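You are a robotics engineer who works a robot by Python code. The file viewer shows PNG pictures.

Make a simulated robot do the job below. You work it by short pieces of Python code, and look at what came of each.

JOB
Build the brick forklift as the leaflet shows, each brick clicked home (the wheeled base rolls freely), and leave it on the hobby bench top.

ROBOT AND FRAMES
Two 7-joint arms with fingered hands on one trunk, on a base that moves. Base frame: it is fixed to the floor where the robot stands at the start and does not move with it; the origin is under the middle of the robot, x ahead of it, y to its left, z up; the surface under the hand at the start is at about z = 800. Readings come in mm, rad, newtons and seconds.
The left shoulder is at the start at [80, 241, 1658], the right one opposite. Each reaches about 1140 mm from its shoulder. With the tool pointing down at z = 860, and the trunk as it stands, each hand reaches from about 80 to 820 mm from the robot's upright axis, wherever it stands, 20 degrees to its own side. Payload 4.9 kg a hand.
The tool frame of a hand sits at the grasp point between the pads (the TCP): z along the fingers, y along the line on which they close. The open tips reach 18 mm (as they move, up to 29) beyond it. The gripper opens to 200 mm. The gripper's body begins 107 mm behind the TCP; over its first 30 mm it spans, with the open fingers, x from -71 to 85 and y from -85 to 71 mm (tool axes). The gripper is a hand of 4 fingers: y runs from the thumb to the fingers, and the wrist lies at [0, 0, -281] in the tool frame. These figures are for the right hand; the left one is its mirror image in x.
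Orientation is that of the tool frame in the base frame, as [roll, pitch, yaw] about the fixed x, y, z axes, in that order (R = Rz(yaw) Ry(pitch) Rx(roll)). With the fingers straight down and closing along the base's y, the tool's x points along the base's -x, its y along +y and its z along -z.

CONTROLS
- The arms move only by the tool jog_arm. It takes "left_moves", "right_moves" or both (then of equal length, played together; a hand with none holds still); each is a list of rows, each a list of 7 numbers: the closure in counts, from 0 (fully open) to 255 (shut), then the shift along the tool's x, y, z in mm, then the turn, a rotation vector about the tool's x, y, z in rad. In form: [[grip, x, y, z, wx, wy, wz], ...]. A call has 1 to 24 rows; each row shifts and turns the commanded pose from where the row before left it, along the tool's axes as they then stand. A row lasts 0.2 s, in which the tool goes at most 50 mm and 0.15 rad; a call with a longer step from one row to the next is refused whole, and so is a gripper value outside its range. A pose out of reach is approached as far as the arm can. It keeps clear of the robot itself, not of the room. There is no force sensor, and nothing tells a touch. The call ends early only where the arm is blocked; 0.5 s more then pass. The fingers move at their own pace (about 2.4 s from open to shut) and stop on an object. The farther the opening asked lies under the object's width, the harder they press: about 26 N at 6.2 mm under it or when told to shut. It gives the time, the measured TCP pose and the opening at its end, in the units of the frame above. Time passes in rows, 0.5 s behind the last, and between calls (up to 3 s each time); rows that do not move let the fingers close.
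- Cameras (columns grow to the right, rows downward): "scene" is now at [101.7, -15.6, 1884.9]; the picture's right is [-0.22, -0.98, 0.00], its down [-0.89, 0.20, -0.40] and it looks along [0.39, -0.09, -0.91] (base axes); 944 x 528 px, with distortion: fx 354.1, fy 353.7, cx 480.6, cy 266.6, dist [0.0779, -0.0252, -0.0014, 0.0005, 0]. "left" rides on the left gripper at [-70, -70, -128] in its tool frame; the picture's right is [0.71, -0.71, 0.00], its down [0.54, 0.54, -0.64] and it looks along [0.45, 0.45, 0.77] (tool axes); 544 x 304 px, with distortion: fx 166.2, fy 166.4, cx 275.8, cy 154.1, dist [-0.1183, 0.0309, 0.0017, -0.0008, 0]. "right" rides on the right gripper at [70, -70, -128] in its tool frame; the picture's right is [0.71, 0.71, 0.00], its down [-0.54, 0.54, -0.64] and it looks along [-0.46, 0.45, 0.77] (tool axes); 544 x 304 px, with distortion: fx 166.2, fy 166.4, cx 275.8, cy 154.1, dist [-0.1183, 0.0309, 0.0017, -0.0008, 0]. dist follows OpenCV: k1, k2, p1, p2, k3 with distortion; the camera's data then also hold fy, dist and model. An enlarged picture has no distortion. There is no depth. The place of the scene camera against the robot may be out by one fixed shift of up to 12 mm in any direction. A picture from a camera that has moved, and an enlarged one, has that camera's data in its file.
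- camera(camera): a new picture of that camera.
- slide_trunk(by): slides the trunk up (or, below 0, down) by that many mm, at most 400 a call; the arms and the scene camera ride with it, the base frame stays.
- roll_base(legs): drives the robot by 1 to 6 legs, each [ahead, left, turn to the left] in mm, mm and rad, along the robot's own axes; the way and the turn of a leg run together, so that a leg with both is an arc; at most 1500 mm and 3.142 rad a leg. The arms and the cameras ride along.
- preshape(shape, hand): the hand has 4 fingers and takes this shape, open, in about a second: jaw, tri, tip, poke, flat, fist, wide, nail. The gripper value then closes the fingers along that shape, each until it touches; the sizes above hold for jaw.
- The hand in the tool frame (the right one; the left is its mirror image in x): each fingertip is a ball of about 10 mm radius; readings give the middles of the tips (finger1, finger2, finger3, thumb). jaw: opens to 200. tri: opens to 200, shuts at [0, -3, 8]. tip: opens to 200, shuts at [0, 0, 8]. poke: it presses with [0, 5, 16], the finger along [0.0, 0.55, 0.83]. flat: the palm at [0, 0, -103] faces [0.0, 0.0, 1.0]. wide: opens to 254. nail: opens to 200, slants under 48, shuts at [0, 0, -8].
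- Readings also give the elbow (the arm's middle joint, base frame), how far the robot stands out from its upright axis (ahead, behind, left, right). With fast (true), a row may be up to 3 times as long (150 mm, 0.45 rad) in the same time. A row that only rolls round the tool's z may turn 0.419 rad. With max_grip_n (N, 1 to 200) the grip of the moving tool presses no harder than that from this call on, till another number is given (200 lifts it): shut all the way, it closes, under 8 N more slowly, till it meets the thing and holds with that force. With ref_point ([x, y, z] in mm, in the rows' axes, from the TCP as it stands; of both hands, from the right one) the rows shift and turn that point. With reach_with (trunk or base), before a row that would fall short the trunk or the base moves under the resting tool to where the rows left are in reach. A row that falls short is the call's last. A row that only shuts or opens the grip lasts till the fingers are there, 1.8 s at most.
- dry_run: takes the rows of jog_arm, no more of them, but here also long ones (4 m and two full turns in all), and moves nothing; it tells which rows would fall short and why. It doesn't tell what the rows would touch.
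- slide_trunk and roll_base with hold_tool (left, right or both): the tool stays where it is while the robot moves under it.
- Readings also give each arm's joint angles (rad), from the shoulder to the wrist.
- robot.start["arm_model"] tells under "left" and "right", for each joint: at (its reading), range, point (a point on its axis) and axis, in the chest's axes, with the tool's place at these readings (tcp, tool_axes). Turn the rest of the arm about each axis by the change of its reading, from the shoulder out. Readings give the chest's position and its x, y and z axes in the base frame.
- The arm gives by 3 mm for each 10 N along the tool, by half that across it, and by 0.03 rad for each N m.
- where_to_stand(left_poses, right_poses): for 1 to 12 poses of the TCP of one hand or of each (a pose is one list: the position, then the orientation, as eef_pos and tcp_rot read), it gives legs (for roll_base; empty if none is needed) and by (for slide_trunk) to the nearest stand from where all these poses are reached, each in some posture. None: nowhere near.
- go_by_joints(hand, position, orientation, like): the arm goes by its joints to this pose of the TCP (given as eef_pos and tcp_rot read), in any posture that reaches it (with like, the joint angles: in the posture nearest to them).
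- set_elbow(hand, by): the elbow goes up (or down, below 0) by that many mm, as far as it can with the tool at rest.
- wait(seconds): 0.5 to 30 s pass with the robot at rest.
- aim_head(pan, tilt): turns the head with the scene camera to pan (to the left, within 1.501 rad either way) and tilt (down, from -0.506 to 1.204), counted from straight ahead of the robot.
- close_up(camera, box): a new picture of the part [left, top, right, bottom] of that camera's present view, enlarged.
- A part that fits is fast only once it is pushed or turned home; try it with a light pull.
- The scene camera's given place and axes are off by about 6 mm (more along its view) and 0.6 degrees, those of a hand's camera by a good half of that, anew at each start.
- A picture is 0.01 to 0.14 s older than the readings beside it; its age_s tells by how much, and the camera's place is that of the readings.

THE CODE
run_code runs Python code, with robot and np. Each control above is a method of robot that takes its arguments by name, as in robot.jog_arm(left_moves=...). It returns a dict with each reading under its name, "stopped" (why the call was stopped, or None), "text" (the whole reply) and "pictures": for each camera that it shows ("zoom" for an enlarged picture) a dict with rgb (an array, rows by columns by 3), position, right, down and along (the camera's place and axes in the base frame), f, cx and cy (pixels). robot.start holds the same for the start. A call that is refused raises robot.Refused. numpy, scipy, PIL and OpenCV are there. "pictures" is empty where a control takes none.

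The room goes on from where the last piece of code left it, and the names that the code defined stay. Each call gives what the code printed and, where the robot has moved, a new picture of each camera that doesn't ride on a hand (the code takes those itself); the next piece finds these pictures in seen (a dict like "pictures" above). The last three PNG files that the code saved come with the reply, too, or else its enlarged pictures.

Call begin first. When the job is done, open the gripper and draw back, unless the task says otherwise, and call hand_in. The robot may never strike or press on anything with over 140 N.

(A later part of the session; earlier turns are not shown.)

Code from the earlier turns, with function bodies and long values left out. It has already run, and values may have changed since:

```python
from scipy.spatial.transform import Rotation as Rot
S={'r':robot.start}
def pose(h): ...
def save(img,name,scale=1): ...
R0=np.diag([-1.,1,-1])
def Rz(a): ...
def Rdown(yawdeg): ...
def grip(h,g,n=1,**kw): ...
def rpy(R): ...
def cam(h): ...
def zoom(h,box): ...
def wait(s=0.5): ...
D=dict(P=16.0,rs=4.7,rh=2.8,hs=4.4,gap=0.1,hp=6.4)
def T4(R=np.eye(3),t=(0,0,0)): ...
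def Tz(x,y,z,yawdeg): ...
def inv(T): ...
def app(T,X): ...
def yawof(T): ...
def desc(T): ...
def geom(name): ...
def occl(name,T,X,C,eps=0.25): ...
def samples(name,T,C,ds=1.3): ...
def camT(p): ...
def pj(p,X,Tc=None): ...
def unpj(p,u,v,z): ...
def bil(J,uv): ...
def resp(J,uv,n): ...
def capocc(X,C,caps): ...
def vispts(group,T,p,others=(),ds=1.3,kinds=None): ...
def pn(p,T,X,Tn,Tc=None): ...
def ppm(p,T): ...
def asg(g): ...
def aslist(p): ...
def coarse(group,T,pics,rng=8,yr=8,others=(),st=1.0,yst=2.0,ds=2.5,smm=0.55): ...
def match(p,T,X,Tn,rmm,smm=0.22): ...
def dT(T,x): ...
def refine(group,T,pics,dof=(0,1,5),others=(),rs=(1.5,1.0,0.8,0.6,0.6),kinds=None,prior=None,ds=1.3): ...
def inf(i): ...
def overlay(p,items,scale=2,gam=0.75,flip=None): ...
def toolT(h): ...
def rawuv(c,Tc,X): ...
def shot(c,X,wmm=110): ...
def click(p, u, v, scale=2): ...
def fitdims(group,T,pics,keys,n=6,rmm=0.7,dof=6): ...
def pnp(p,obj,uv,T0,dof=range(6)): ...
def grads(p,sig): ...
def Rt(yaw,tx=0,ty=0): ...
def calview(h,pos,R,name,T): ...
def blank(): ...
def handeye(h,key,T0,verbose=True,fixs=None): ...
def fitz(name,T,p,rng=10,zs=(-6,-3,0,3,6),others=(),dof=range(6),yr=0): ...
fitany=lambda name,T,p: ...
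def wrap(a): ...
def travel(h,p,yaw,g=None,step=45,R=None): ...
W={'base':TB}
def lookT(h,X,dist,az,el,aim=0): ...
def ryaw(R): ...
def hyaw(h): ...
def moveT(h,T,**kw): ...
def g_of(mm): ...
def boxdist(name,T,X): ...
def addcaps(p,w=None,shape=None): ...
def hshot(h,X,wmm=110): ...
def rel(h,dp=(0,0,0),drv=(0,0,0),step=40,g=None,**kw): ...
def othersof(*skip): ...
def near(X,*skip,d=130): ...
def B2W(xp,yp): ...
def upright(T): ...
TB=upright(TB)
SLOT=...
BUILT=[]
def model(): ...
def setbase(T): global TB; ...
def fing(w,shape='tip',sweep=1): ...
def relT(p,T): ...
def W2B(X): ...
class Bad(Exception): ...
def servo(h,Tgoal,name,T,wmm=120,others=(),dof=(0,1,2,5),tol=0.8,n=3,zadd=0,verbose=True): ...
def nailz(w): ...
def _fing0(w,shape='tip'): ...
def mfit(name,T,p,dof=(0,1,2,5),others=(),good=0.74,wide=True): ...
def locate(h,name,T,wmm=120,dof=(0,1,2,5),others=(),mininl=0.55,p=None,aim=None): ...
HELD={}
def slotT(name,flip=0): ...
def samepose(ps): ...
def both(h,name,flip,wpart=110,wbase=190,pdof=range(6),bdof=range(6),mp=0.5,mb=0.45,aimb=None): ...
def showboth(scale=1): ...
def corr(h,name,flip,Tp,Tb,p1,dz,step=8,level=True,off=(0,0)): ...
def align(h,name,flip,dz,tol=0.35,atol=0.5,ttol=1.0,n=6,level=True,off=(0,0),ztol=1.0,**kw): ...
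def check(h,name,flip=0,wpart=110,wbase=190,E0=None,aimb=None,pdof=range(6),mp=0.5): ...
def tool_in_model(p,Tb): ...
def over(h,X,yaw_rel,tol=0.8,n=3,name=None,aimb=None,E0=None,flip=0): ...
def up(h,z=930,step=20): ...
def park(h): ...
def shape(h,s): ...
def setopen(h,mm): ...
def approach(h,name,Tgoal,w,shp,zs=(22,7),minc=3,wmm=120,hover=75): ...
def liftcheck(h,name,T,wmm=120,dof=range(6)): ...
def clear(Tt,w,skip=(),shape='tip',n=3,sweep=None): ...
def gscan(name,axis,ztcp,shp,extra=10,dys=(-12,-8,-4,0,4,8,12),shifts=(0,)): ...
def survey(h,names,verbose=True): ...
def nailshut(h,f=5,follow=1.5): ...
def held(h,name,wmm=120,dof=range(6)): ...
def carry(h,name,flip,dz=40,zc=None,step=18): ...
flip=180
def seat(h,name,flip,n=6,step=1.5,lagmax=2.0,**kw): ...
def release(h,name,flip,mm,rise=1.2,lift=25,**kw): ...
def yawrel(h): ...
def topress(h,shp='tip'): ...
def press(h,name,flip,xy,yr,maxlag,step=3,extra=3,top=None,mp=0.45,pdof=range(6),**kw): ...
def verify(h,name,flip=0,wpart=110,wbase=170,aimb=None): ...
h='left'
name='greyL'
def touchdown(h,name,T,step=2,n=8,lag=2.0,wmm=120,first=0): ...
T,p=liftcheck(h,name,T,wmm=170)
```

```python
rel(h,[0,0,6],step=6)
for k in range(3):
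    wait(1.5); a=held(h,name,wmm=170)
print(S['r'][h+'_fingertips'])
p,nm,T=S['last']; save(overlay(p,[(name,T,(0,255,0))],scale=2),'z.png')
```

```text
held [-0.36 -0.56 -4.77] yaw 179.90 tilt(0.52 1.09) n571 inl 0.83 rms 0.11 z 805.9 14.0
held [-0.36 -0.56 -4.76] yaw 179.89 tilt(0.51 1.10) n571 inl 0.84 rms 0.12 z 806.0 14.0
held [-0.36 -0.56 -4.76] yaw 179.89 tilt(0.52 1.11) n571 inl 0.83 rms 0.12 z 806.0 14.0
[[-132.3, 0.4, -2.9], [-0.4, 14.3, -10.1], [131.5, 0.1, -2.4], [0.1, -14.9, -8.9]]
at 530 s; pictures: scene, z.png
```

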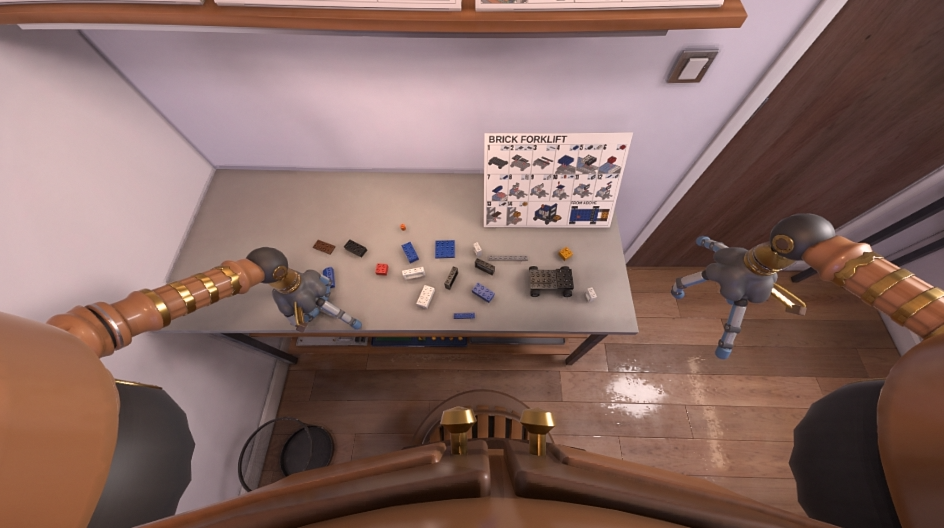

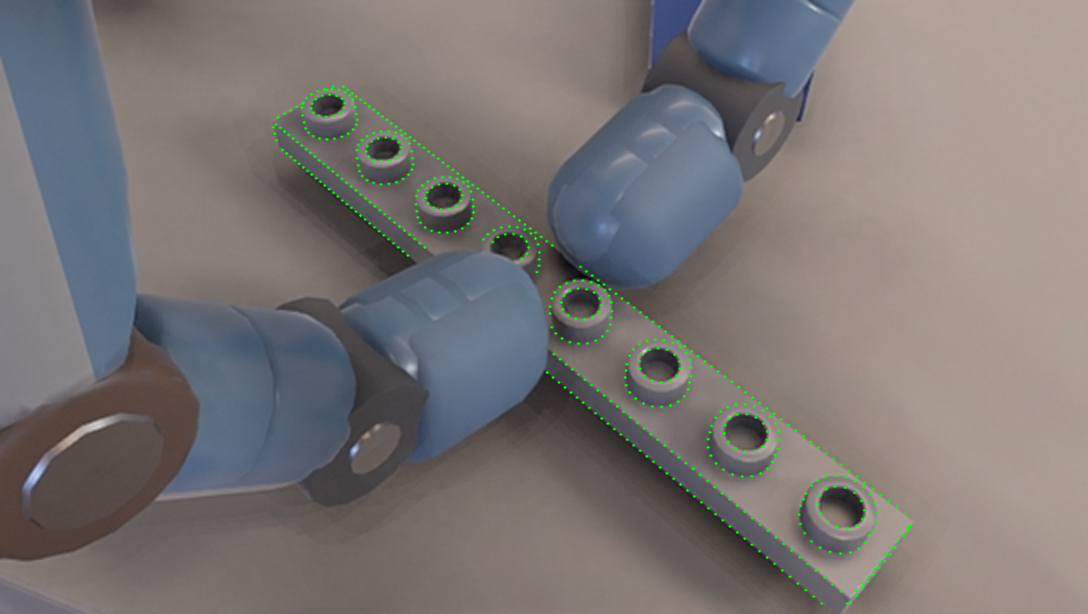

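```python
flip=0; KW=dict(wpart=170,wbase=170,aimb=(-10,10,0))
def carry(h,name,flip,dz=40,zc=None,step=18,**kw):
    Tt=TB@slotT(name,flip)@T4(t=[0,0,dz])@inv(HELD[h]); z=max(Tt[2,3],885 if zc is None else zc)
    w=S['r'][h+'_opening']; print('clear at slot',clear(T4(Tt[:3,:3],Tt[:3,3]-[0,0,dz-3]),w,[name],shape=S['r'][h+'_shape'],n=4),'yaw',ryaw(Tt[:3,:3]))
    up(h,z,step=10)
    r=travel(h,[*Tt[:2,3],z],ryaw(Tt[:3,:3]),R=Tt[:3,:3],step=step); print('q',r[h+'_joint angles'])
    if r['stopped']: raise Bad('stopped')
    return both(h,name,flip,**kw)
E,Tp,Tb,p1=carry(h,name,flip,**KW)
corr(h,name,flip,Tp,Tb,p1,16)
E,Tp,Tb,p1=align(h,name,flip,16,tol=1.0,atol=1,ttol=2,n=2,**KW)
S['E']=align(h,name,flip,10,tol=0.5,atol=0.4,ttol=2,n=4,off=(0.3,0.3),**KW); showboth(); print(S['r'][h+'_fingertips'])
```

```text
clear at slot [(-5.8, 'black24'), (-2.4, 'black34'), (-0.2, 'base'), (6.5, 'wwinB')] yaw -103.65867050975119
q [0.094, 0.677, -1.466, 1.354, 0.654, -1.454, 1.26]
  in slot [-0.98 -0.44 47.31] yaw -0.39 tilt(0.08 0.22) | part n568 inl 0.86 rms 0.10 | base n2028 inl 0.77 rms 0.12 [484.45 -328.77 831.97] yaw 76.11 tilt(0.16 -0.03) | held z -4.62 open 13.9
  in slot [0.73 1.20 16.50] yaw 0.17 tilt(0.07 0.54) | part n569 inl 0.86 rms 0.10 | base n1944 inl 0.74 rms 0.12 [484.01 -329.28 832.94] yaw 76.12 tilt(0.17 -0.05) | held z -4.66 open 13.9
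  in slot [0.75 0.14 16.61] yaw 0.13 tilt(0.08 -0.08) | part n568 inl 0.87 rms 0.10 | base n1951 inl 0.73 rms 0.12 [483.65 -328.97 832.62] yaw 76.06 tilt(0.19 -0.04) | held z -4.60 open 13.9
  in slot [0.77 0.10 16.62] yaw 0.15 tilt(0.07 -0.08) | part n568 inl 0.86 rms 0.10 | base n1953 inl 0.73 rms 0.12 [483.63 -328.97 832.59] yaw 76.06 tilt(0.18 -0.05) | held z -4.62 open 13.9
  in slot [-0.19 -0.10 9.85] yaw 0.17 tilt(0.05 -0.06) | part n569 inl 0.85 rms 0.11 | base n1942 inl 0.74 rms 0.12 [485.34 -328.50 832.39] yaw 76.26 tilt(0.08 -0.14) | held z -4.70 open 13.9
[[-132.3, 0.4, -2.9], [-0.4, 14.3, -10.1], [131.5, 0.1, -2.4], [0.1, -14.9, -8.9]]
at 546 s; pictures: scene, z.png
```

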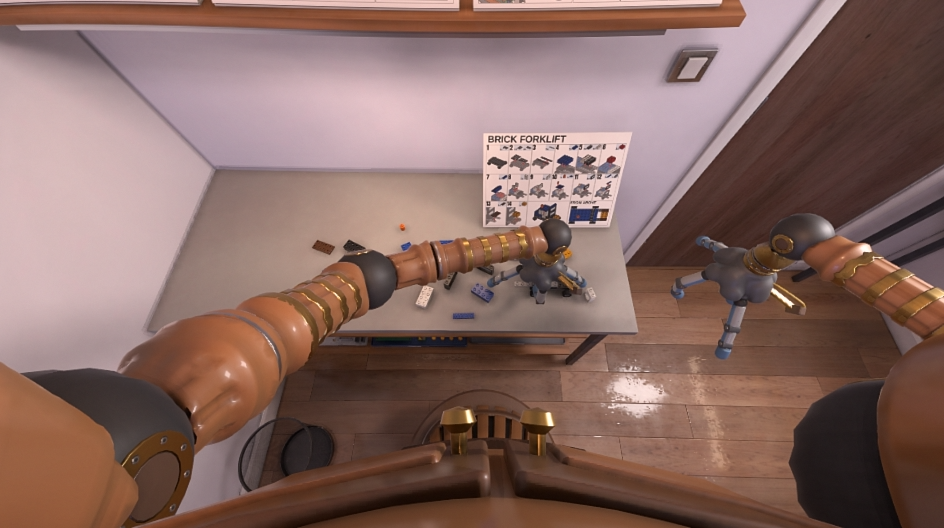

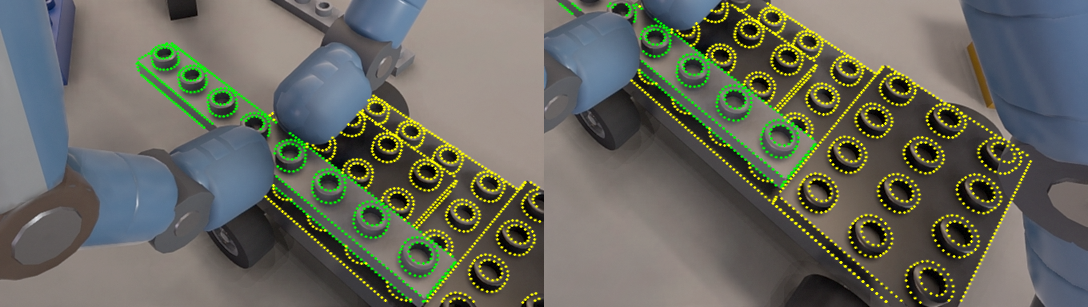

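```python
def seat(h,name,flip,n=6,step=1.5,lagmax=2.0,off=(0,0),zfree=3.7,**kw):
    E,Tp,Tb,p1=S['E']; z0=tool_in_model(p1,Tb)[2,3]
    for k in range(1,n+1):
        d=Tb[:3,:3]@np.array([off[0]-E[0,3],off[1]-E[1,3],0])*(0.6 if E[2,3]>zfree else 0)
        rel(h,[d[0],d[1],-step]); E,Tp,Tb,p1=both(h,name,flip,**kw); lag=tool_in_model(p1,Tb)[2,3]-(z0-k*step); print('      lag %.1f'%lag)
        if lag>lagmax or E[2,3]<0.3: break
    S['E']=(E,Tp,Tb,p1); return E,Tp,Tb,p1
E,Tp,Tb,p1=seat(h,name,flip,n=6,step=1.2,lagmax=1.2,off=(0.3,0.3),**KW); showboth(); print(S['r'][h+'_fingertips'])
```

```text
in slot [-0.26 0.88 8.91] yaw 0.16 tilt(0.08 0.04) | part n569 inl 0.84 rms 0.10 | base n1959 inl 0.73 rms 0.13 [485.18 -328.09 831.28] yaw 76.17 tilt(0.15 -0.13) | held z -4.67 open 13.9
      lag 0.2
  in slot [0.67 -0.16 7.11] yaw 0.13 tilt(0.10 0.02) | part n569 inl 0.84 rms 0.10 | base n1941 inl 0.73 rms 0.13 [484.88 -329.67 832.98] yaw 76.12 tilt(0.12 -0.09) | held z -4.63 open 13.9
      lag -0.4
  in slot [0.57 0.29 5.61] yaw 0.14 tilt(0.08 -0.02) | part n569 inl 0.83 rms 0.10 | base n1940 inl 0.75 rms 0.13 [485.60 -328.11 833.11] yaw 76.21 tilt(0.02 -0.12) | held z -4.68 open 13.9
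      lag -0.7
  in slot [0.57 0.32 5.61] yaw 0.11 tilt(0.09 -0.04) | part n569 inl 0.83 rms 0.10 | base n1937 inl 0.75 rms 0.13 [485.63 -328.13 833.12] yaw 76.23 tilt(0.02 -0.12) | held z -4.67 open 13.9
      lag 0.5
  in slot [0.13 0.09 4.60] yaw 0.14 tilt(0.07 2.48) | part n561 inl 0.86 rms 0.10 | base n1925 inl 0.75 rms 0.13 [485.05 -328.77 831.35] yaw 76.23 tilt(-0.02 -0.07) | held z -4.46 open 13.9
      lag 0.5
  in slot [0.40 0.72 4.22] yaw 0.18 tilt(-0.03 2.80) | part n568 inl 0.86 rms 0.10 | base n1920 inl 0.76 rms 0.12 [484.53 -328.70 832.03] yaw 76.24 tilt(0.19 -0.10) | held z -4.62 open 13.8
      lag 1.5
[[-132.3, 0.4, -2.9], [0.3, 15.0, -10.3], [131.5, 0.1, -2.4], [0.1, -14.9, -8.9]]
at 551 s; pictures: scene, z.png
```

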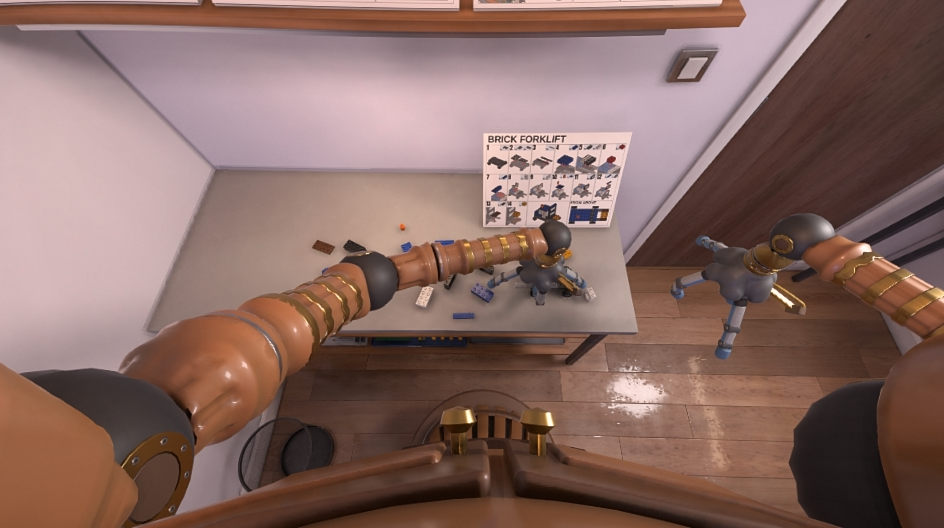

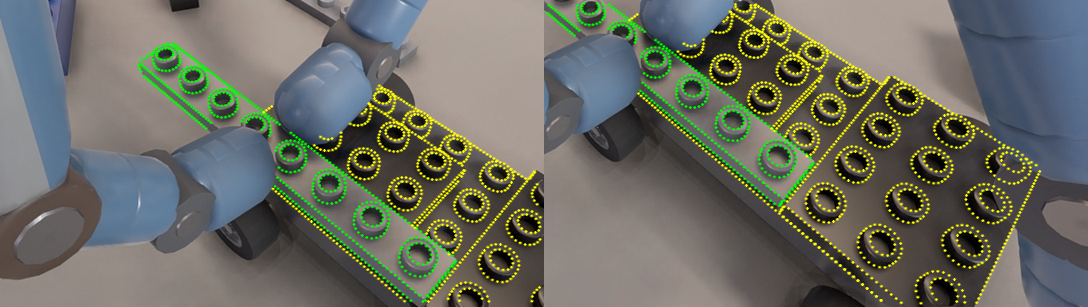

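```python
for k in range(3):
    if abs(E[1,3]-0.1)<0.35 and abs(E[0,3]-0.2)<0.5: break
    d=Tb[:3,:3]@np.array([0.2-E[0,3],0.0-E[1,3],0]); rel(h,[d[0],d[1],0]); S['E']=both(h,name,flip,**KW); E,Tp,Tb,p1=S['E']
setopen(h,20); S['E']=check(h,name,flip,E0=E,**KW)
rel(h,[0,0,5],step=2); rel(h,[0,0,15],step=6); S['E']=check(h,name,flip,E0=S['E'][0],**KW); showboth()
```

```text
in slot [0.38 0.61 4.17] yaw 0.16 tilt(-0.02 3.07) | part n563 inl 0.85 rms 0.11 | base n1926 inl 0.76 rms 0.12 [484.48 -329.00 832.04] yaw 76.25 tilt(0.17 -0.10) | held z -4.91 open 13.2
  in slot [0.28 0.38 4.07] yaw 0.08 tilt(0.09 5.95) | part n549 inl 0.85 rms 0.11 | base n1935 inl 0.75 rms 0.12 [484.61 -330.80 832.66] yaw 76.18 tilt(0.08 -0.02) | held z -4.79 open 12.8
  in slot [0.12 0.08 3.70] yaw 0.03 tilt(0.33 10.29) | part n572 inl 0.80 rms 0.12 | base n1974 inl 0.75 rms 0.13 [484.56 -331.13 832.61] yaw 76.17 tilt(0.07 -0.01) | held z -5.04 open 19.8
  in slot [0.11 -0.01 3.52] yaw 0.04 tilt(0.35 10.46) | part n481 inl 0.85 rms 0.10 | base n2207 inl 0.80 rms 0.12 [483.05 -329.66 831.03] yaw 76.19 tilt(0.21 -0.03) | held z -23.11 open 20.8
at 559 s; pictures: scene, z.png
```

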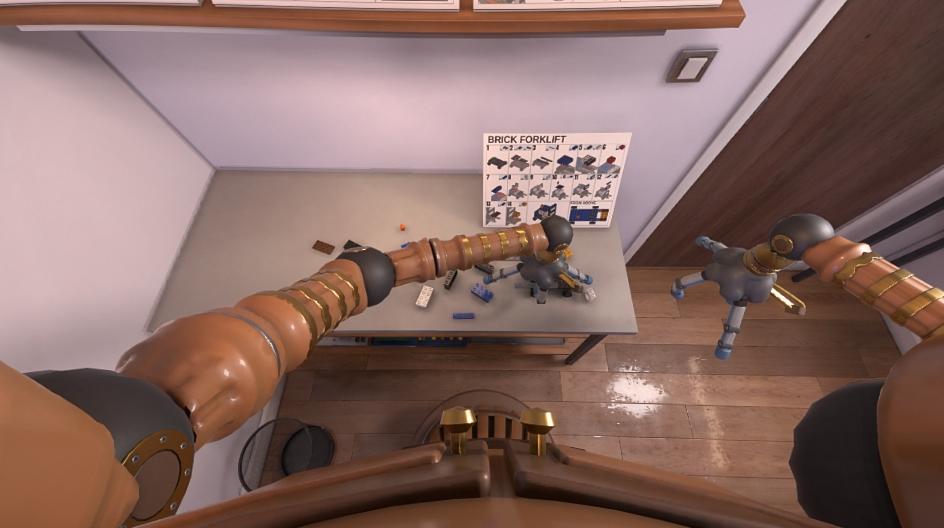

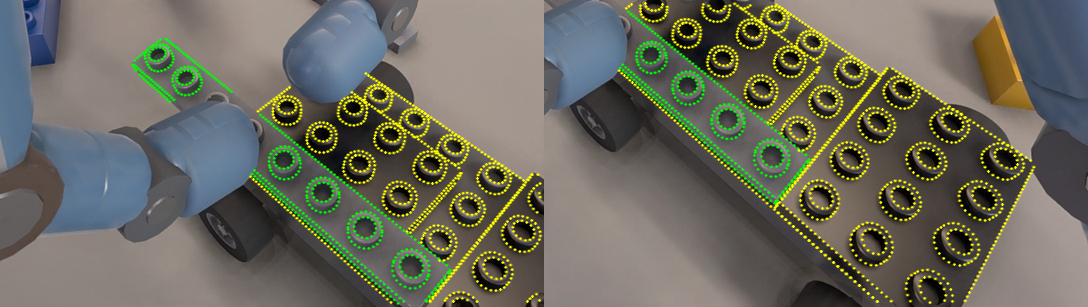

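```python
topress(h)
Tt=TB@T4(Rdown(90),[24,22,50]); moveT(h,Tt); KW=dict(wpart=170,wbase=170,aimb=(-10,0,0))
def goover(h,name,flip,X,yr,mp=0.45,pdof=range(6),tol=0.9,**kw):
    E=S['E'][0]
    for k in range(5):
        E,Tp,Tb,p1=check(h,name,flip,E0=E,mp=mp,pdof=pdof,**kw)
        Tt=upright(Tb)@T4(Rdown(yr),X); dp=Tt[:3,3]-p1['toolv'][:3,3]; drv=Rot.from_matrix(Tt[:3,:3]@p1['toolv'][:3,:3].T).as_rotvec()
        if np.abs(dp).max()<tol or k==4: break
        if k==0 and dp[2]<-12: dp[2]+=6
        rel(h,dp,drv,step=10)
    S['E']=(E,Tp,Tb,p1); S['z0']=tool_in_model(p1,Tb)[2,3]; S['cum']=0; print('      tool',tool_in_model(p1,Tb)[:3,3])
def push(h,name,flip,s,mp=0.45,pdof=range(6),**kw):
    rel(h,[0,0,-s],step=1.6); S['cum']+=s; S['E']=check(h,name,flip,E0=S['E'][0],mp=mp,pdof=pdof,**kw); E,Tp,Tb,p1=S['E']
    t=tool_in_model(p1,Tb)[:3,3]; lag=t[2]-S['z0']+S['cum']; S['lag']=lag; print('      tool',t,'lag %.1f'%lag); return E,lag
goover(h,name,flip,[24,22,37],90,**KW)
for k in range(5):
    E,lag=push(h,name,flip,2,**KW)
    if lag>2 or np.degrees(E[1,2])>13: break
showboth()
```

```text
in slot [1.16 0.25 4.68] yaw -0.31 tilt(0.94 9.43) | part n534 inl 0.85 rms 0.10 | base n937 inl 0.64 rms 0.14 [483.50 -329.17 831.42] yaw 76.38 tilt(-0.51 -0.18) | held z -45.19 open 0.0
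  in slot [0.99 0.31 4.67] yaw -0.29 tilt(0.86 9.41) | part n518 inl 0.84 rms 0.10 | base n937 inl 0.65 rms 0.15 [483.78 -330.82 830.48] yaw 76.25 tilt(-0.37 0.06) | held z -38.37 open 0.0
  in slot [1.07 0.22 4.42] yaw -0.30 tilt(0.96 9.26) | part n455 inl 0.85 rms 0.10 | base n1040 inl 0.65 rms 0.15 [484.42 -330.73 831.87] yaw 76.30 tilt(-0.44 -0.02) | held z -31.76 open 0.0
  in slot [1.12 0.30 4.69] yaw -0.28 tilt(0.87 9.34) | part n472 inl 0.83 rms 0.10 | base n1041 inl 0.64 rms 0.14 [483.43 -329.29 832.09] yaw 76.22 tilt(-0.31 0.01) | held z -32.78 open 0.0
      tool [23.91 21.56 37.49]
  in slot [-0.13 -0.28 3.01] yaw -0.23 tilt(0.96 9.71) | part n467 inl 0.84 rms 0.10 | base n1067 inl 0.72 rms 0.14 [482.86 -329.63 833.26] yaw 76.20 tilt(-0.01 -0.18) | held z -31.17 open 0.0
      tool [22.73 21.14 34.28] lag -1.2
  in slot [1.06 0.25 4.47] yaw -0.30 tilt(0.80 9.32) | part n467 inl 0.84 rms 0.10 | base n1059 inl 0.63 rms 0.15 [483.67 -328.59 831.62] yaw 76.28 tilt(-0.39 -0.08) | held z -28.83 open 0.0
      tool [23.79 20.52 33.35] lag -0.1
  in slot [0.84 0.18 4.31] yaw -0.22 tilt(0.30 8.93) | part n462 inl 0.82 rms 0.10 | base n1077 inl 0.63 rms 0.15 [485.19 -329.49 831.39] yaw 76.29 tilt(-0.40 0.07) | held z -26.66 open 0.0
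      tool [22.51 20.12 30.95] lag -0.5
  in slot [0.59 0.09 3.68] yaw -0.21 tilt(0.27 5.39) | part n451 inl 0.81 rms 0.11 | base n1099 inl 0.64 rms 0.15 [484.24 -328.51 833.28] yaw 76.13 tilt(-0.39 0.20) | held z -26.32 open 0.0
      tool [21.81 19.78 29.92] lag 0.4
  in slot [0.57 0.06 3.17] yaw -0.27 tilt(0.30 2.09) | part n455 inl 0.89 rms 0.11 | base n1101 inl 0.62 rms 0.15 [485.16 -327.76 832.06] yaw 76.29 tilt(-0.24 0.03) | held z -25.69 open 0.0
      tool [21.83 19.26 28.88] lag 1.4
at 583 s; pictures: scene, z.png
```

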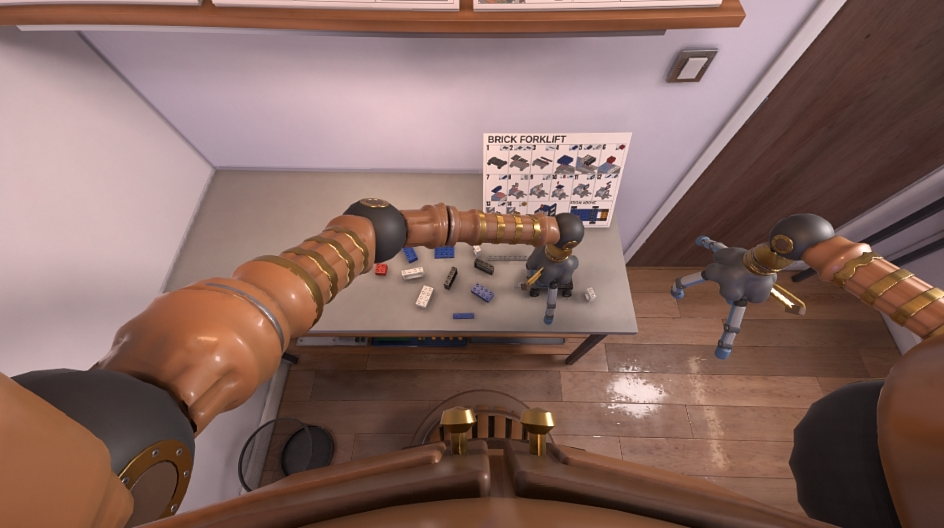

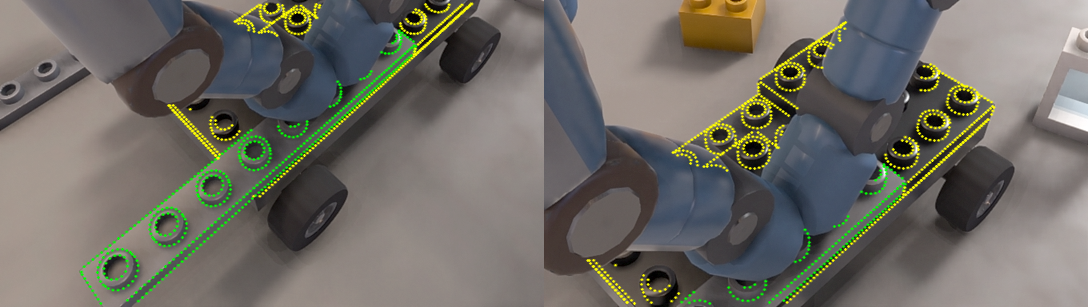

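```python
_both=both
def both(h,name,flip,wpart=110,wbase=190,pdof=range(6),bdof=(0,1,2,5),mp=0.5,mb=0.45,aimb=None):
    """measure the held part and the model; gives the part's pose in its slot frame"""
    wait(0.5); Tp=toolT(h)@HELD[h]
    p1=hshot(h,app(Tp,[0,0,geom(name)['h']/2]),wpart)
    aim=(app(TB,SLOT[name])+app(TB,[0,0,SLOT[name][2]]))/2 if aimb is None else app(TB,aimb)
    p2=hshot(h,aim,wbase); samepose([p1,p2]); Tp=p1['toolv']@HELD[h]
    Tp,ip=mfit(name,Tp,p1,pdof,others=[(k,W[k]) for k,_ in model()],good=0.76,wide=False)
    Tb,ib=mfit(model(),TB,[p1,p2],bdof,others=[(name,Tp)],good=0.70,wide=False)
    Tb,ib=refine(model(),Tb,[p1,p2],dof=bdof,others=[(name,Tp)],rs=(.7,.6,.5))
    Tp,ip=refine(name,Tp,p1,dof=pdof,others=[(k,Tb@Tl) for k,Tl in model()],rs=(.7,.6,.5))
    S['both']=(p1,p2,Tp,Tb,name)
    if ip['inl']<mp or ib['inl']<mb:
        showboth(); raise Bad('bad fit part %s base %s'%(inf(ip),inf(ib)))
    HELD[h]=inv(p1['toolv'])@Tp; setbase(upright(Tb))
    E=inv(Tb@T4(t=SLOT[name]))@Tp@T4(Rz(np.radians(-flip)))
    print('  slot',desc(E),'| p %d %.2f | b %d %.2f'%(ip['n'],ip['inl'],ib['n'],ib['inl']),'[%.1f %.1f %.1f] %.1f'%(*Tb[:3,3],yawof(Tb)),'| hz %.2f'%relT(p1,Tp)[2,3],'o',S['r'][h+'_opening'])
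    return E,Tp,Tb,p1
def unpress(h,name,flip,pdof=range(6),**kw):
    rel(h,[0,0,max(S['lag'],0)+3],step=2.5); rel(h,[0,0,15],step=8); setopen(h,90)
    S['E']=check(h,name,flip,E0=S['E'][0],pdof=pdof,**kw); showboth(); return S['E']
rel(h,[0,0,8],step=2)
goover(h,name,flip,[24,23.5,34],90,tol=0.7,**KW)
for k in range(7):
    E,lag=push(h,name,flip,4 if k==0 else 2.5,**KW)
    if lag>9 or abs(np.degrees(E[1,2]))>9: break
showboth()
```

```text
slot [-0.18 -0.25 2.27] yaw -0.18 tilt(0.26 2.33) | p 467 0.87 | b 1066 0.71 [484.0 -326.2 832.8] 76.2 | hz -31.05 o 0.0
  slot [-0.24 -0.35 2.14] yaw -0.22 tilt(0.31 2.40) | p 426 0.88 | b 1070 0.71 [484.5 -327.2 831.9] 76.2 | hz -32.40 o 0.0
      tool [23.85 23.24 34.49]
  slot [-0.24 -0.32 2.09] yaw -0.18 tilt(0.27 2.49) | p 418 0.89 | b 1081 0.72 [483.7 -327.5 833.0] 76.1 | hz -29.83 o 0.0
      tool [23.78 23.01 31.9 ] lag 1.4
  slot [-0.16 -0.28 2.11] yaw -0.22 tilt(0.25 1.03) | p 411 0.90 | b 1105 0.71 [484.4 -327.3 832.3] 76.2 | hz -29.45 o 0.0
      tool [23.62 23.03 31.59] lag 3.6
  slot [-0.16 -0.33 1.57] yaw -0.21 tilt(-1.76 -0.24) | p 417 0.87 | b 1098 0.66 [483.9 -326.0 832.6] 76.2 | hz -28.52 o 0.0
      tool [23.18 22.72 30.14] lag 4.6
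  slot [-0.25 -0.27 -0.97] yaw -0.17 tilt(0.51 -0.26) | p 407 0.88 | b 1126 0.69 [484.5 -326.4 832.2] 76.1 | hz -29.29 o 0.0
      tool [23.06 22.62 28.38] lag 5.4
  slot [-0.22 -0.28 -0.98] yaw -0.16 tilt(0.48 -0.30) | p 400 0.89 | b 1082 0.70 [484.6 -326.1 832.2] 76.2 | hz -28.87 o 0.0
      tool [22.56 22.56 27.98] lag 7.5
  slot [-0.21 -0.25 -0.98] yaw -0.15 tilt(0.47 -0.38) | p 398 0.90 | b 1103 0.70 [483.9 -327.0 833.1] 76.1 | hz -28.61 o 0.0
      tool [22.27 22.56 27.75] lag 9.8
at 593 s; pictures: scene, z.png
```

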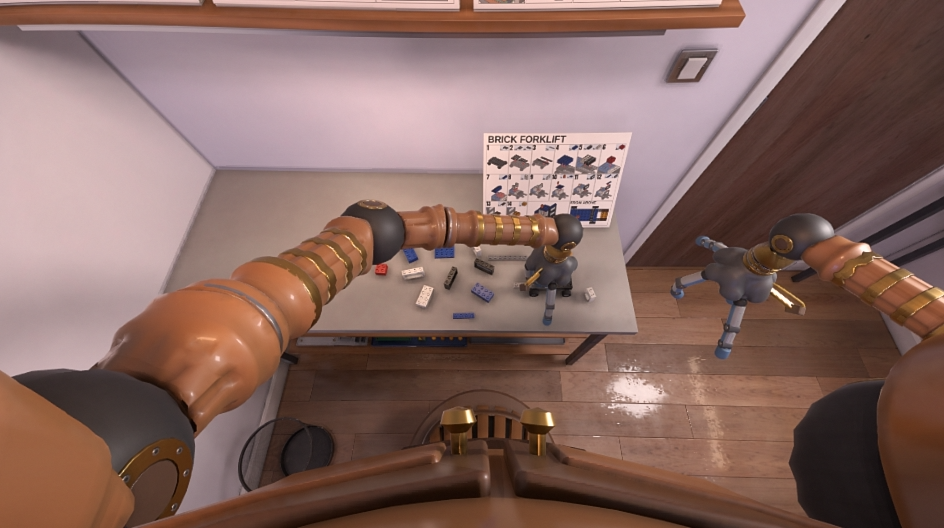

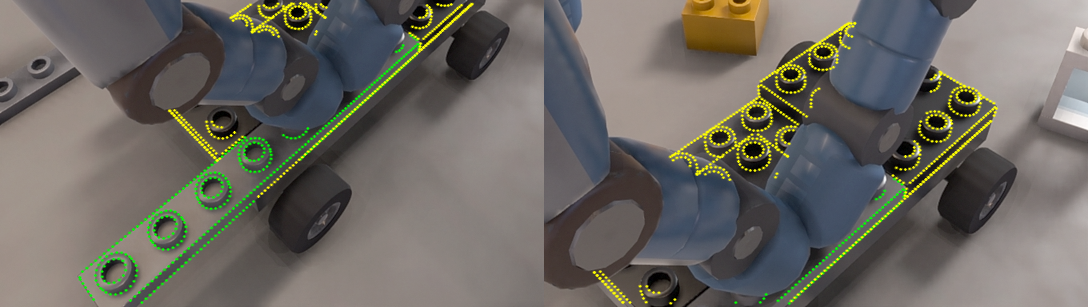

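```python
rel(h,[0,0,7.5],step=2.5); wait()
d=TB[:3,:3]@np.array([-14.,0,0]); rel(h,d,step=2); wait(1); T=TB.copy(); T[:3,3]+=d; setbase(T)
S['E']=check(h,name,flip,E0=np.eye(4),**KW); print(tool_in_model(S['E'][3],S['E'][2])[:3,3])
S['lag']=3; unpress(h,name,flip,**KW)
moveT(h,TB@T4(Rdown(180),[20,10,55])); verify(h,name,flip,wpart=170,aimb=(-10,0,0))
```

```text
slot [-0.15 -0.17 -0.84] yaw -0.09 tilt(0.37 -0.76) | p 405 0.88 | b 1127 0.69 [482.1 -339.9 832.6] 76.1 | hz -29.04 o 0.0
[22.91 22.92 28.22]
  slot [-0.03 0.01 -0.26] yaw -0.04 tilt(0.05 -0.44) | p 561 0.83 | b 2244 0.76 [481.8 -337.7 833.1] 76.3 | hz -46.85 o 89.6
  slot [0.32 -0.02 -0.49] yaw 0.20 tilt(-0.50 -0.63) | p 626 0.87 | b 2442 0.83 [481.4 -340.5 832.9] 75.9 | hz -55.81 o 89.6
VERIFY greyL [0.27 -0.07 -0.77] yaw 0.17 tilt(-0.39 -0.32) corner heights [-1.24 -1.15 -0.38 -0.29] n1096 inl 0.87 rms 0.11 n2441 inl 0.83 rms 0.11
at 606 s; pictures: scene, z.png
```

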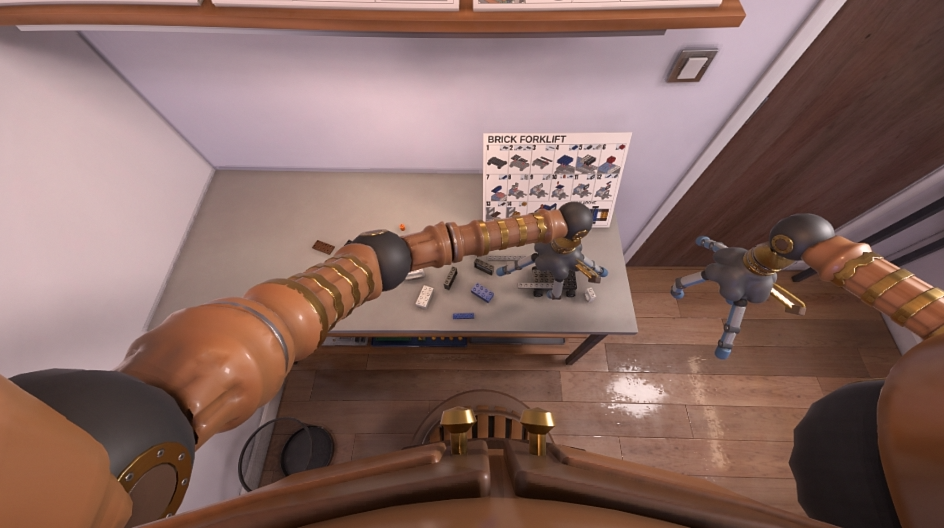

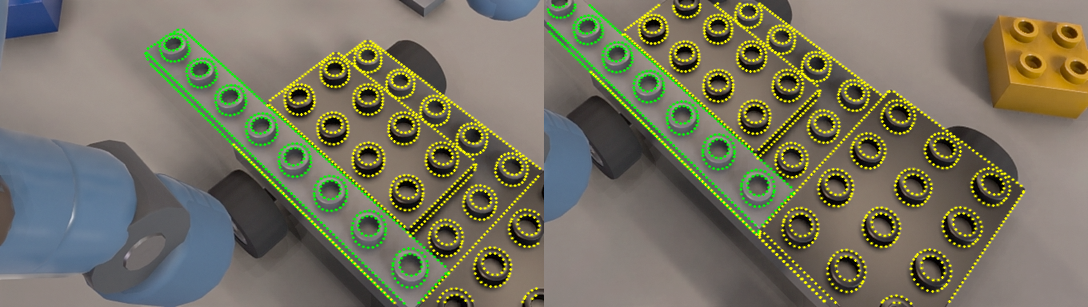

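```python
BUILT.append('greyL'); setbase(TB)
up(h,930); survey(h,['yellow','wwinB','greyR','bwin2'])
gscan('greyR','y',1,'nail',shifts=(0,),dys=(0,1,2,3,4,5,6))
Tt=TB@slotT('greyR')@T4(R0,[0,0,4.2+4.8]); print(clear(Tt,14,['greyR'],'nail',n=5))
p=hshot(h,W['greyR'][:3,3],150); D0=dict(D); D.update(fil=0.15,dzh=0.15)
T=fitdims('greyR',W['greyR'],[p],['rs','rh','hs','gap','hp','fil','dzh'],n=4,rmm=0.5,dof=(0,1,2,5)); D1=dict(D); D.clear(); D.update(D0)
save(overlay(p,[('greyR',W['greyR'],(0,255,0))],scale=2),'z.png')
```

```text
yellow [566.41 -408.23 799.70] yaw 22.01 tilt(0.00 0.00) n337 inl 0.94 rms 0.11 [0.2  1.83] ok
wwinB [411.15 -429.31 799.70] yaw 3.14 tilt(0.00 0.00) n209 inl 0.87 rms 0.10 [-0.1   0.39] ok
greyR [597.80 -225.98 799.70] yaw 76.09 tilt(0.00 0.00) n644 inl 0.85 rms 0.11 [0.7  0.87] ok
bwin2 [577.81 -143.20 799.70] yaw -41.41 tilt(0.00 0.00) n415 inl 0.83 rms 0.11 [0.93 0.69] ok
greyR y shift 0 0:4 wwinA | 1:5 wwinA | 2:5 wwinA | 3:6 wwinA | 4:6 bwin2 | 5:4 bwin2 | 6:3 bwin2
[(-4.9, 'black24'), (-2.7, 'black34'), (-0.6, 'bwin2'), (-0.4, 'base'), (5.2, 'greyL')]
[597.42 -226.24 800.18] yaw 76.08 tilt(0.00 0.00) n644 inl 0.87 rms 0.10 {'P': 16.0, 'rs': np.float64(4.6), 'rh': np.float64(3.2), 'hs': np.float64(3.95), 'gap': np.float64(0.2), 'hp': np.float64(6.35), 'fil': np.float64(0.45), 'dzh': np.float64(-0.15)} 0.569
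[597.81 -226.03 799.64] yaw 76.07 tilt(0.00 0.00) n565 inl 0.83 rms 0.12 {'P': 16.0, 'rs': np.float64(4.75), 'rh': np.float64(3.05), 'hs': np.float64(3.95), 'gap': np.float64(0.2), 'hp': np.float64(6.4), 'fil': np.float64(0.75), 'dzh': np.float64(-0.2)} 0.575
[597.74 -226.06 799.73] yaw 76.07 tilt(0.00 0.00) n556 inl 0.87 rms 0.10 {'P': 16.0, 'rs': np.float64(4.75), 'rh': np.float64(3.05), 'hs': np.float64(3.95), 'gap': np.float64(0.2), 'hp': np.float64(6.4), 'fil': np.float64(1.05), 'dzh': np.float64(-0.2)} 0.575
[597.74 -226.06 799.73] yaw 76.07 tilt(0.00 0.00) n556 inl 0.87 rms 0.10 {'P': 16.0, 'rs': np.float64(4.75), 'rh': np.float64(3.05), 'hs': np.float64(3.95), 'gap': np.float64(0.2), 'hp': np.float64(6.4), 'fil': np.float64(1.35), 'dzh': np.float64(-0.2)} 0.575
at 607 s; pictures: scene, z.png
```

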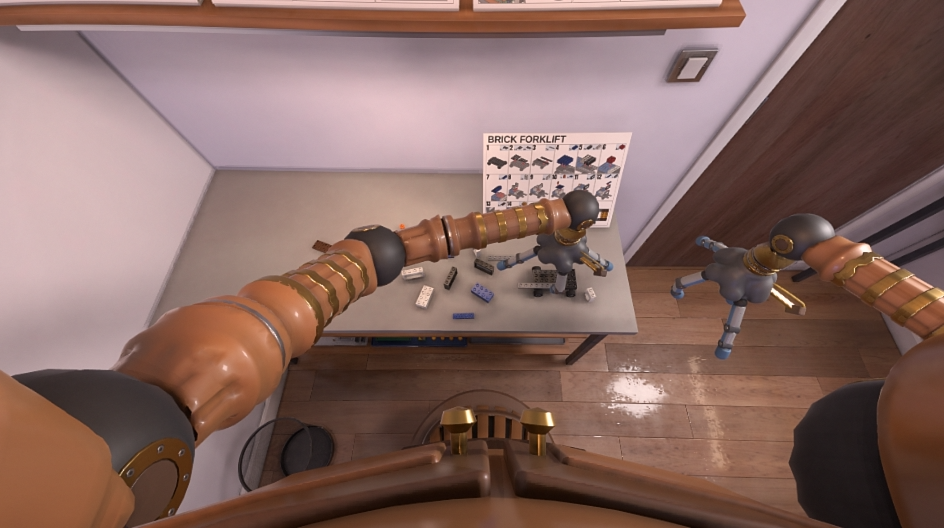

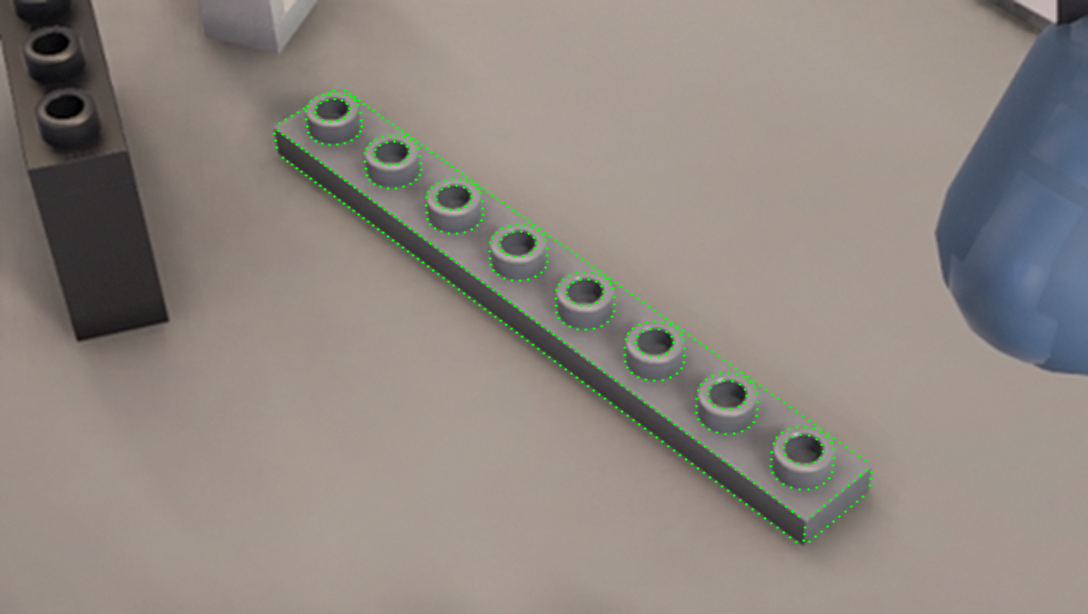

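```python
def seebase(h,aimb=(0,0,0),wmm=190,mb=0.5):
    wait(0.5); p=hshot(h,app(TB,aimb),wmm); Tb,ib=mfit(model(),TB,p,(0,1,2,5),good=0.7); Tb,ib=refine(model(),Tb,p,dof=(0,1,2,5),rs=(.7,.6,.5))
    if ib['inl']<mb: save(overlay(p,[(model(),Tb,(255,0,0))]),'z.png'); raise Bad('base '+inf(ib))
    setbase(Tb); print('  base',desc(Tb),inf(ib),'tool',tool_in_model(p,Tb)[:3,3]); return p
def tomodel(h,X,yr,tol=1.0,n=3,**kw):
    for k in range(n+1):
        p=seebase(h,**kw); Tt=TB@T4(Rdown(yr),X) if np.isscalar(yr) else TB@T4(yr,X); dp=Tt[:3,3]-p['toolv'][:3,3]; drv=Rot.from_matrix(Tt[:3,:3]@p['toolv'][:3,:3].T).as_rotvec()
        if np.abs(dp).max()<tol or k==n: break
        if k==0 and dp[2]<-12: dp[2]+=5
        rel(h,dp,drv,step=10)
    return p
def rollby(h,X,yr,dx,**kw):
    topress(h); moveT(h,TB@T4(Rdown(yr),[X[0],X[1],X[2]+25]))
    p=tomodel(h,[X[0],X[1],X[2]+4],yr,**kw); z=tool_in_model(p,TB)[2,3]
    rel(h,[0,0,X[2]-z-1.8],step=1.5); seebase(h,**kw)
    d=TB[:3,:3]@np.array([dx,0,0.]); rel(h,d,step=2); wait(1); T=TB.copy(); T[:3,3]+=d; setbase(T); seebase(h,**kw)
    rel(h,[0,0,6],step=2); rel(h,[0,0,20],step=8); seebase(h,**kw)
rollby(h,(-32,0,28.4),180,-12)
name='greyR'
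Tt=TB@slotT('greyR')@T4(R0,[0,0,4.2+4.8]); print(clear(Tt,14,['greyR'],'nail',n=5))
T,p,dp=approach(h,name,T4(Rdown(180+3),[0,0,1.5]),24,'nail',wmm=170,zs=(45,22,8))
save(overlay(p,[(name,T,(0,255,0))],scale=1),'z.png')
```

```text
base [481.31 -339.86 832.46] yaw 76.11 tilt(0.00 0.00) n947 inl 0.68 rms 0.13 tool [-33.13   0.49  56.63]
  base [482.73 -340.94 832.68] yaw 76.15 tilt(0.00 0.00) n945 inl 0.68 rms 0.14 tool [-31.15   0.01  36.31]
  base [482.04 -339.77 833.68] yaw 76.18 tilt(0.00 0.00) n912 inl 0.67 rms 0.14 tool [-32.21   0.06  32.16]
  base [481.47 -340.28 831.89] yaw 76.16 tilt(0.00 0.00) n907 inl 0.66 rms 0.14 tool [-32.67  -0.01  29.07]
  base [479.48 -351.36 831.98] yaw 76.28 tilt(0.00 0.00) n922 inl 0.67 rms 0.13 tool [-32.74  -0.27  28.94]
  base [479.29 -350.67 831.97] yaw 76.10 tilt(0.00 0.00) n955 inl 0.68 rms 0.14 tool [-32.02   0.82  53.97]
[(-4.9, 'black24'), (-2.7, 'black34'), (-0.4, 'base'), (1.9, 'bwin2'), (5.2, 'greyL')]
clear [(6.2, 'wwinA'), (6.8, 'bwin2'), (7.9, 'yellow')]
q [0.194, 0.784, -1.415, 1.257, 0.778, -1.447, 1.091]
seen [598.45 -226.13 799.70] yaw 76.11 tilt(0.00 0.00) n492 inl 0.86 rms 0.12
 servo [598.36 -226.13 800.49] yaw 76.02 tilt(0.00 0.00) n433 inl 0.89 rms 0.12 err [ 0.75 -1.99  1.29] [-0.4  -0.01 -0.17]
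 servo [598.38 -225.50 799.07] yaw 76.11 tilt(0.00 0.00) n428 inl 0.87 rms 0.11 err [-0.19 -0.56  0.16] [ 0.08 -0.31 -0.14]
 servo [596.76 -225.19 801.32] yaw 76.05 tilt(0.00 0.00) n522 inl 0.86 rms 0.11 err [-1.38 -0.07  0.93] [-0.04  0.22 -0.23]
 servo [598.15 -226.33 801.39] yaw 76.05 tilt(0.00 0.00) n528 inl 0.86 rms 0.11 err [-0.29  0.68 -0.12] [-0.04  0.17  0.31]
 servo [598.13 -226.05 800.12] yaw 76.10 tilt(0.00 0.00) n585 inl 0.87 rms 0.11 err [ 0.43  0.26 -0.31] [0.03 0.3  0.32]
at 638 s; pictures: scene, z.png
```

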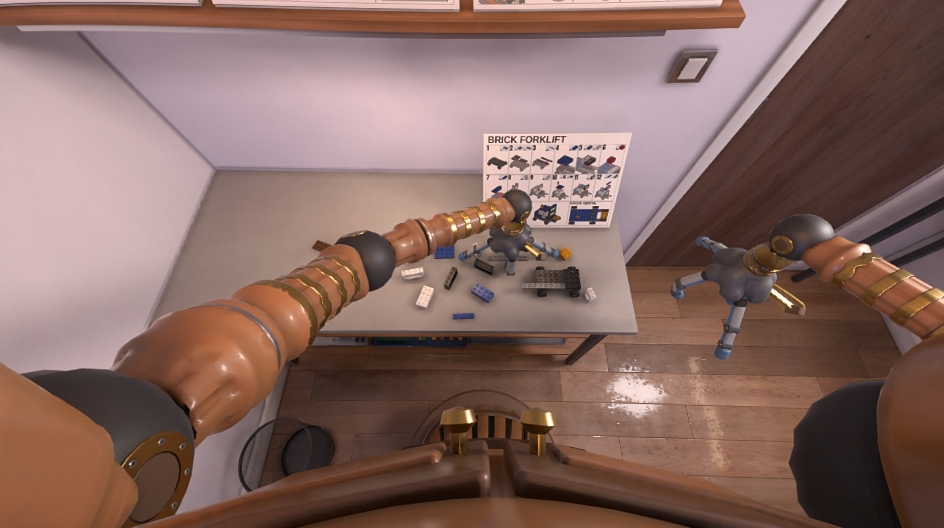

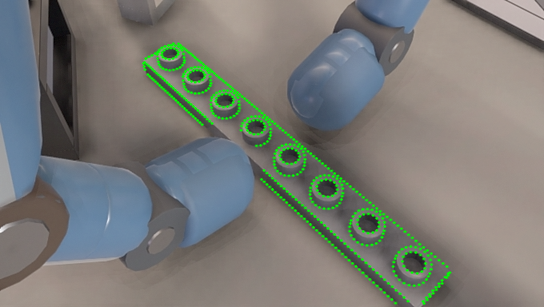

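```python
def liftcheck(h,name,T,wmm=120,dof=range(6),slip=4.0):
    T,i,p=locate(h,name,T,wmm,dof=dof,mininl=0.5); print('shut',desc(relT(p,T)),inf(i),S['r'][h+'_opening']); HELD[h]=inv(p['toolv'])@T
    HELD[h][2,3]+=slip
    rel(h,[0,0,16],step=8); zs=[]
    for k in range(2):
        wait(1.2); a=held(h,name,wmm,dof); zs.append(a[2,3])
    p,nm,T=S['last']; print(S['r'][h+'_fingertips'])
    save(overlay(p,[(name,T,(0,255,0))],scale=1),'z.png')
    if T[2,3]<804 or abs(zs[0]-zs[1])>0.4: raise Bad('not held steadily')
    return T,p
T,p=touchdown(h,name,T,wmm=170,first=7)
nailshut(h,f=3,follow=1.0); T,p=liftcheck(h,name,T,wmm=170)
flip=0; KW=dict(wpart=170,wbase=170,aimb=(-10,0,0))
E,Tp,Tb,p1=carry(h,name,flip,**KW)
corr(h,name,flip,Tp,Tb,p1,16)
E,Tp,Tb,p1=align(h,name,flip,16,tol=1.0,atol=1,ttol=2,n=2,**KW)
S['E']=align(h,name,flip,9,tol=0.5,atol=0.4,ttol=2,n=4,off=(0.3,-0.2),**KW); showboth()
```

```text
down -3.3 [-0.41 -0.19 -0.38] yaw 177.37 tilt(0.05 0.17) n612 inl 0.84 rms 0.11 25.0 800.5
shut [-1.15 -0.75 0.02] yaw 177.64 tilt(0.29 -0.27) n585 inl 0.85 rms 0.10 15.2
Traceback (most recent call last):
  File "code75", line 13, in <module>
    nailshut(h,f=3,follow=1.0); T,p=liftcheck(h,name,T,wmm=170)
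                                    ~~~~~~~~~^^^^^^^^^^^^^^^^^^
  File "code75", line 7, in liftcheck
    wait(1.2); a=held(h,name,wmm,dof); zs.append(a[2,3])
                 ~~~~^^^^^^^^^^^^^^^^
  File "code61", line 3, in held
    T,i,p=locate(h,name,toolT(h)@HELD[h],wmm,dof=dof,mininl=0.5); HELD[h]=inv(p['toolv'])@T
          ~~~~~~^^^^^^^^^^^^^^^^^^^^^^^^^^^^^^^^^^^^^^^^^^^^^^^^
  File "code46", line 26, in locate
    save(overlay(p,[(name,T1,(255,0,0))],scale=2),'z.png'); raise Bad('bad fit %s %s'%(desc(T1),inf(i)))
                                                            ^^^^^^^^^^^^^^^^^^^^^^^^^^^^^^^^^^^^^^^^^^^^
Bad: bad fit [592.87 -226.01 806.19] yaw 78.41 tilt(-2.79 -1.39) n471 inl 0.49 rms 0.13
at 648 s; pictures: scene, z.png
```

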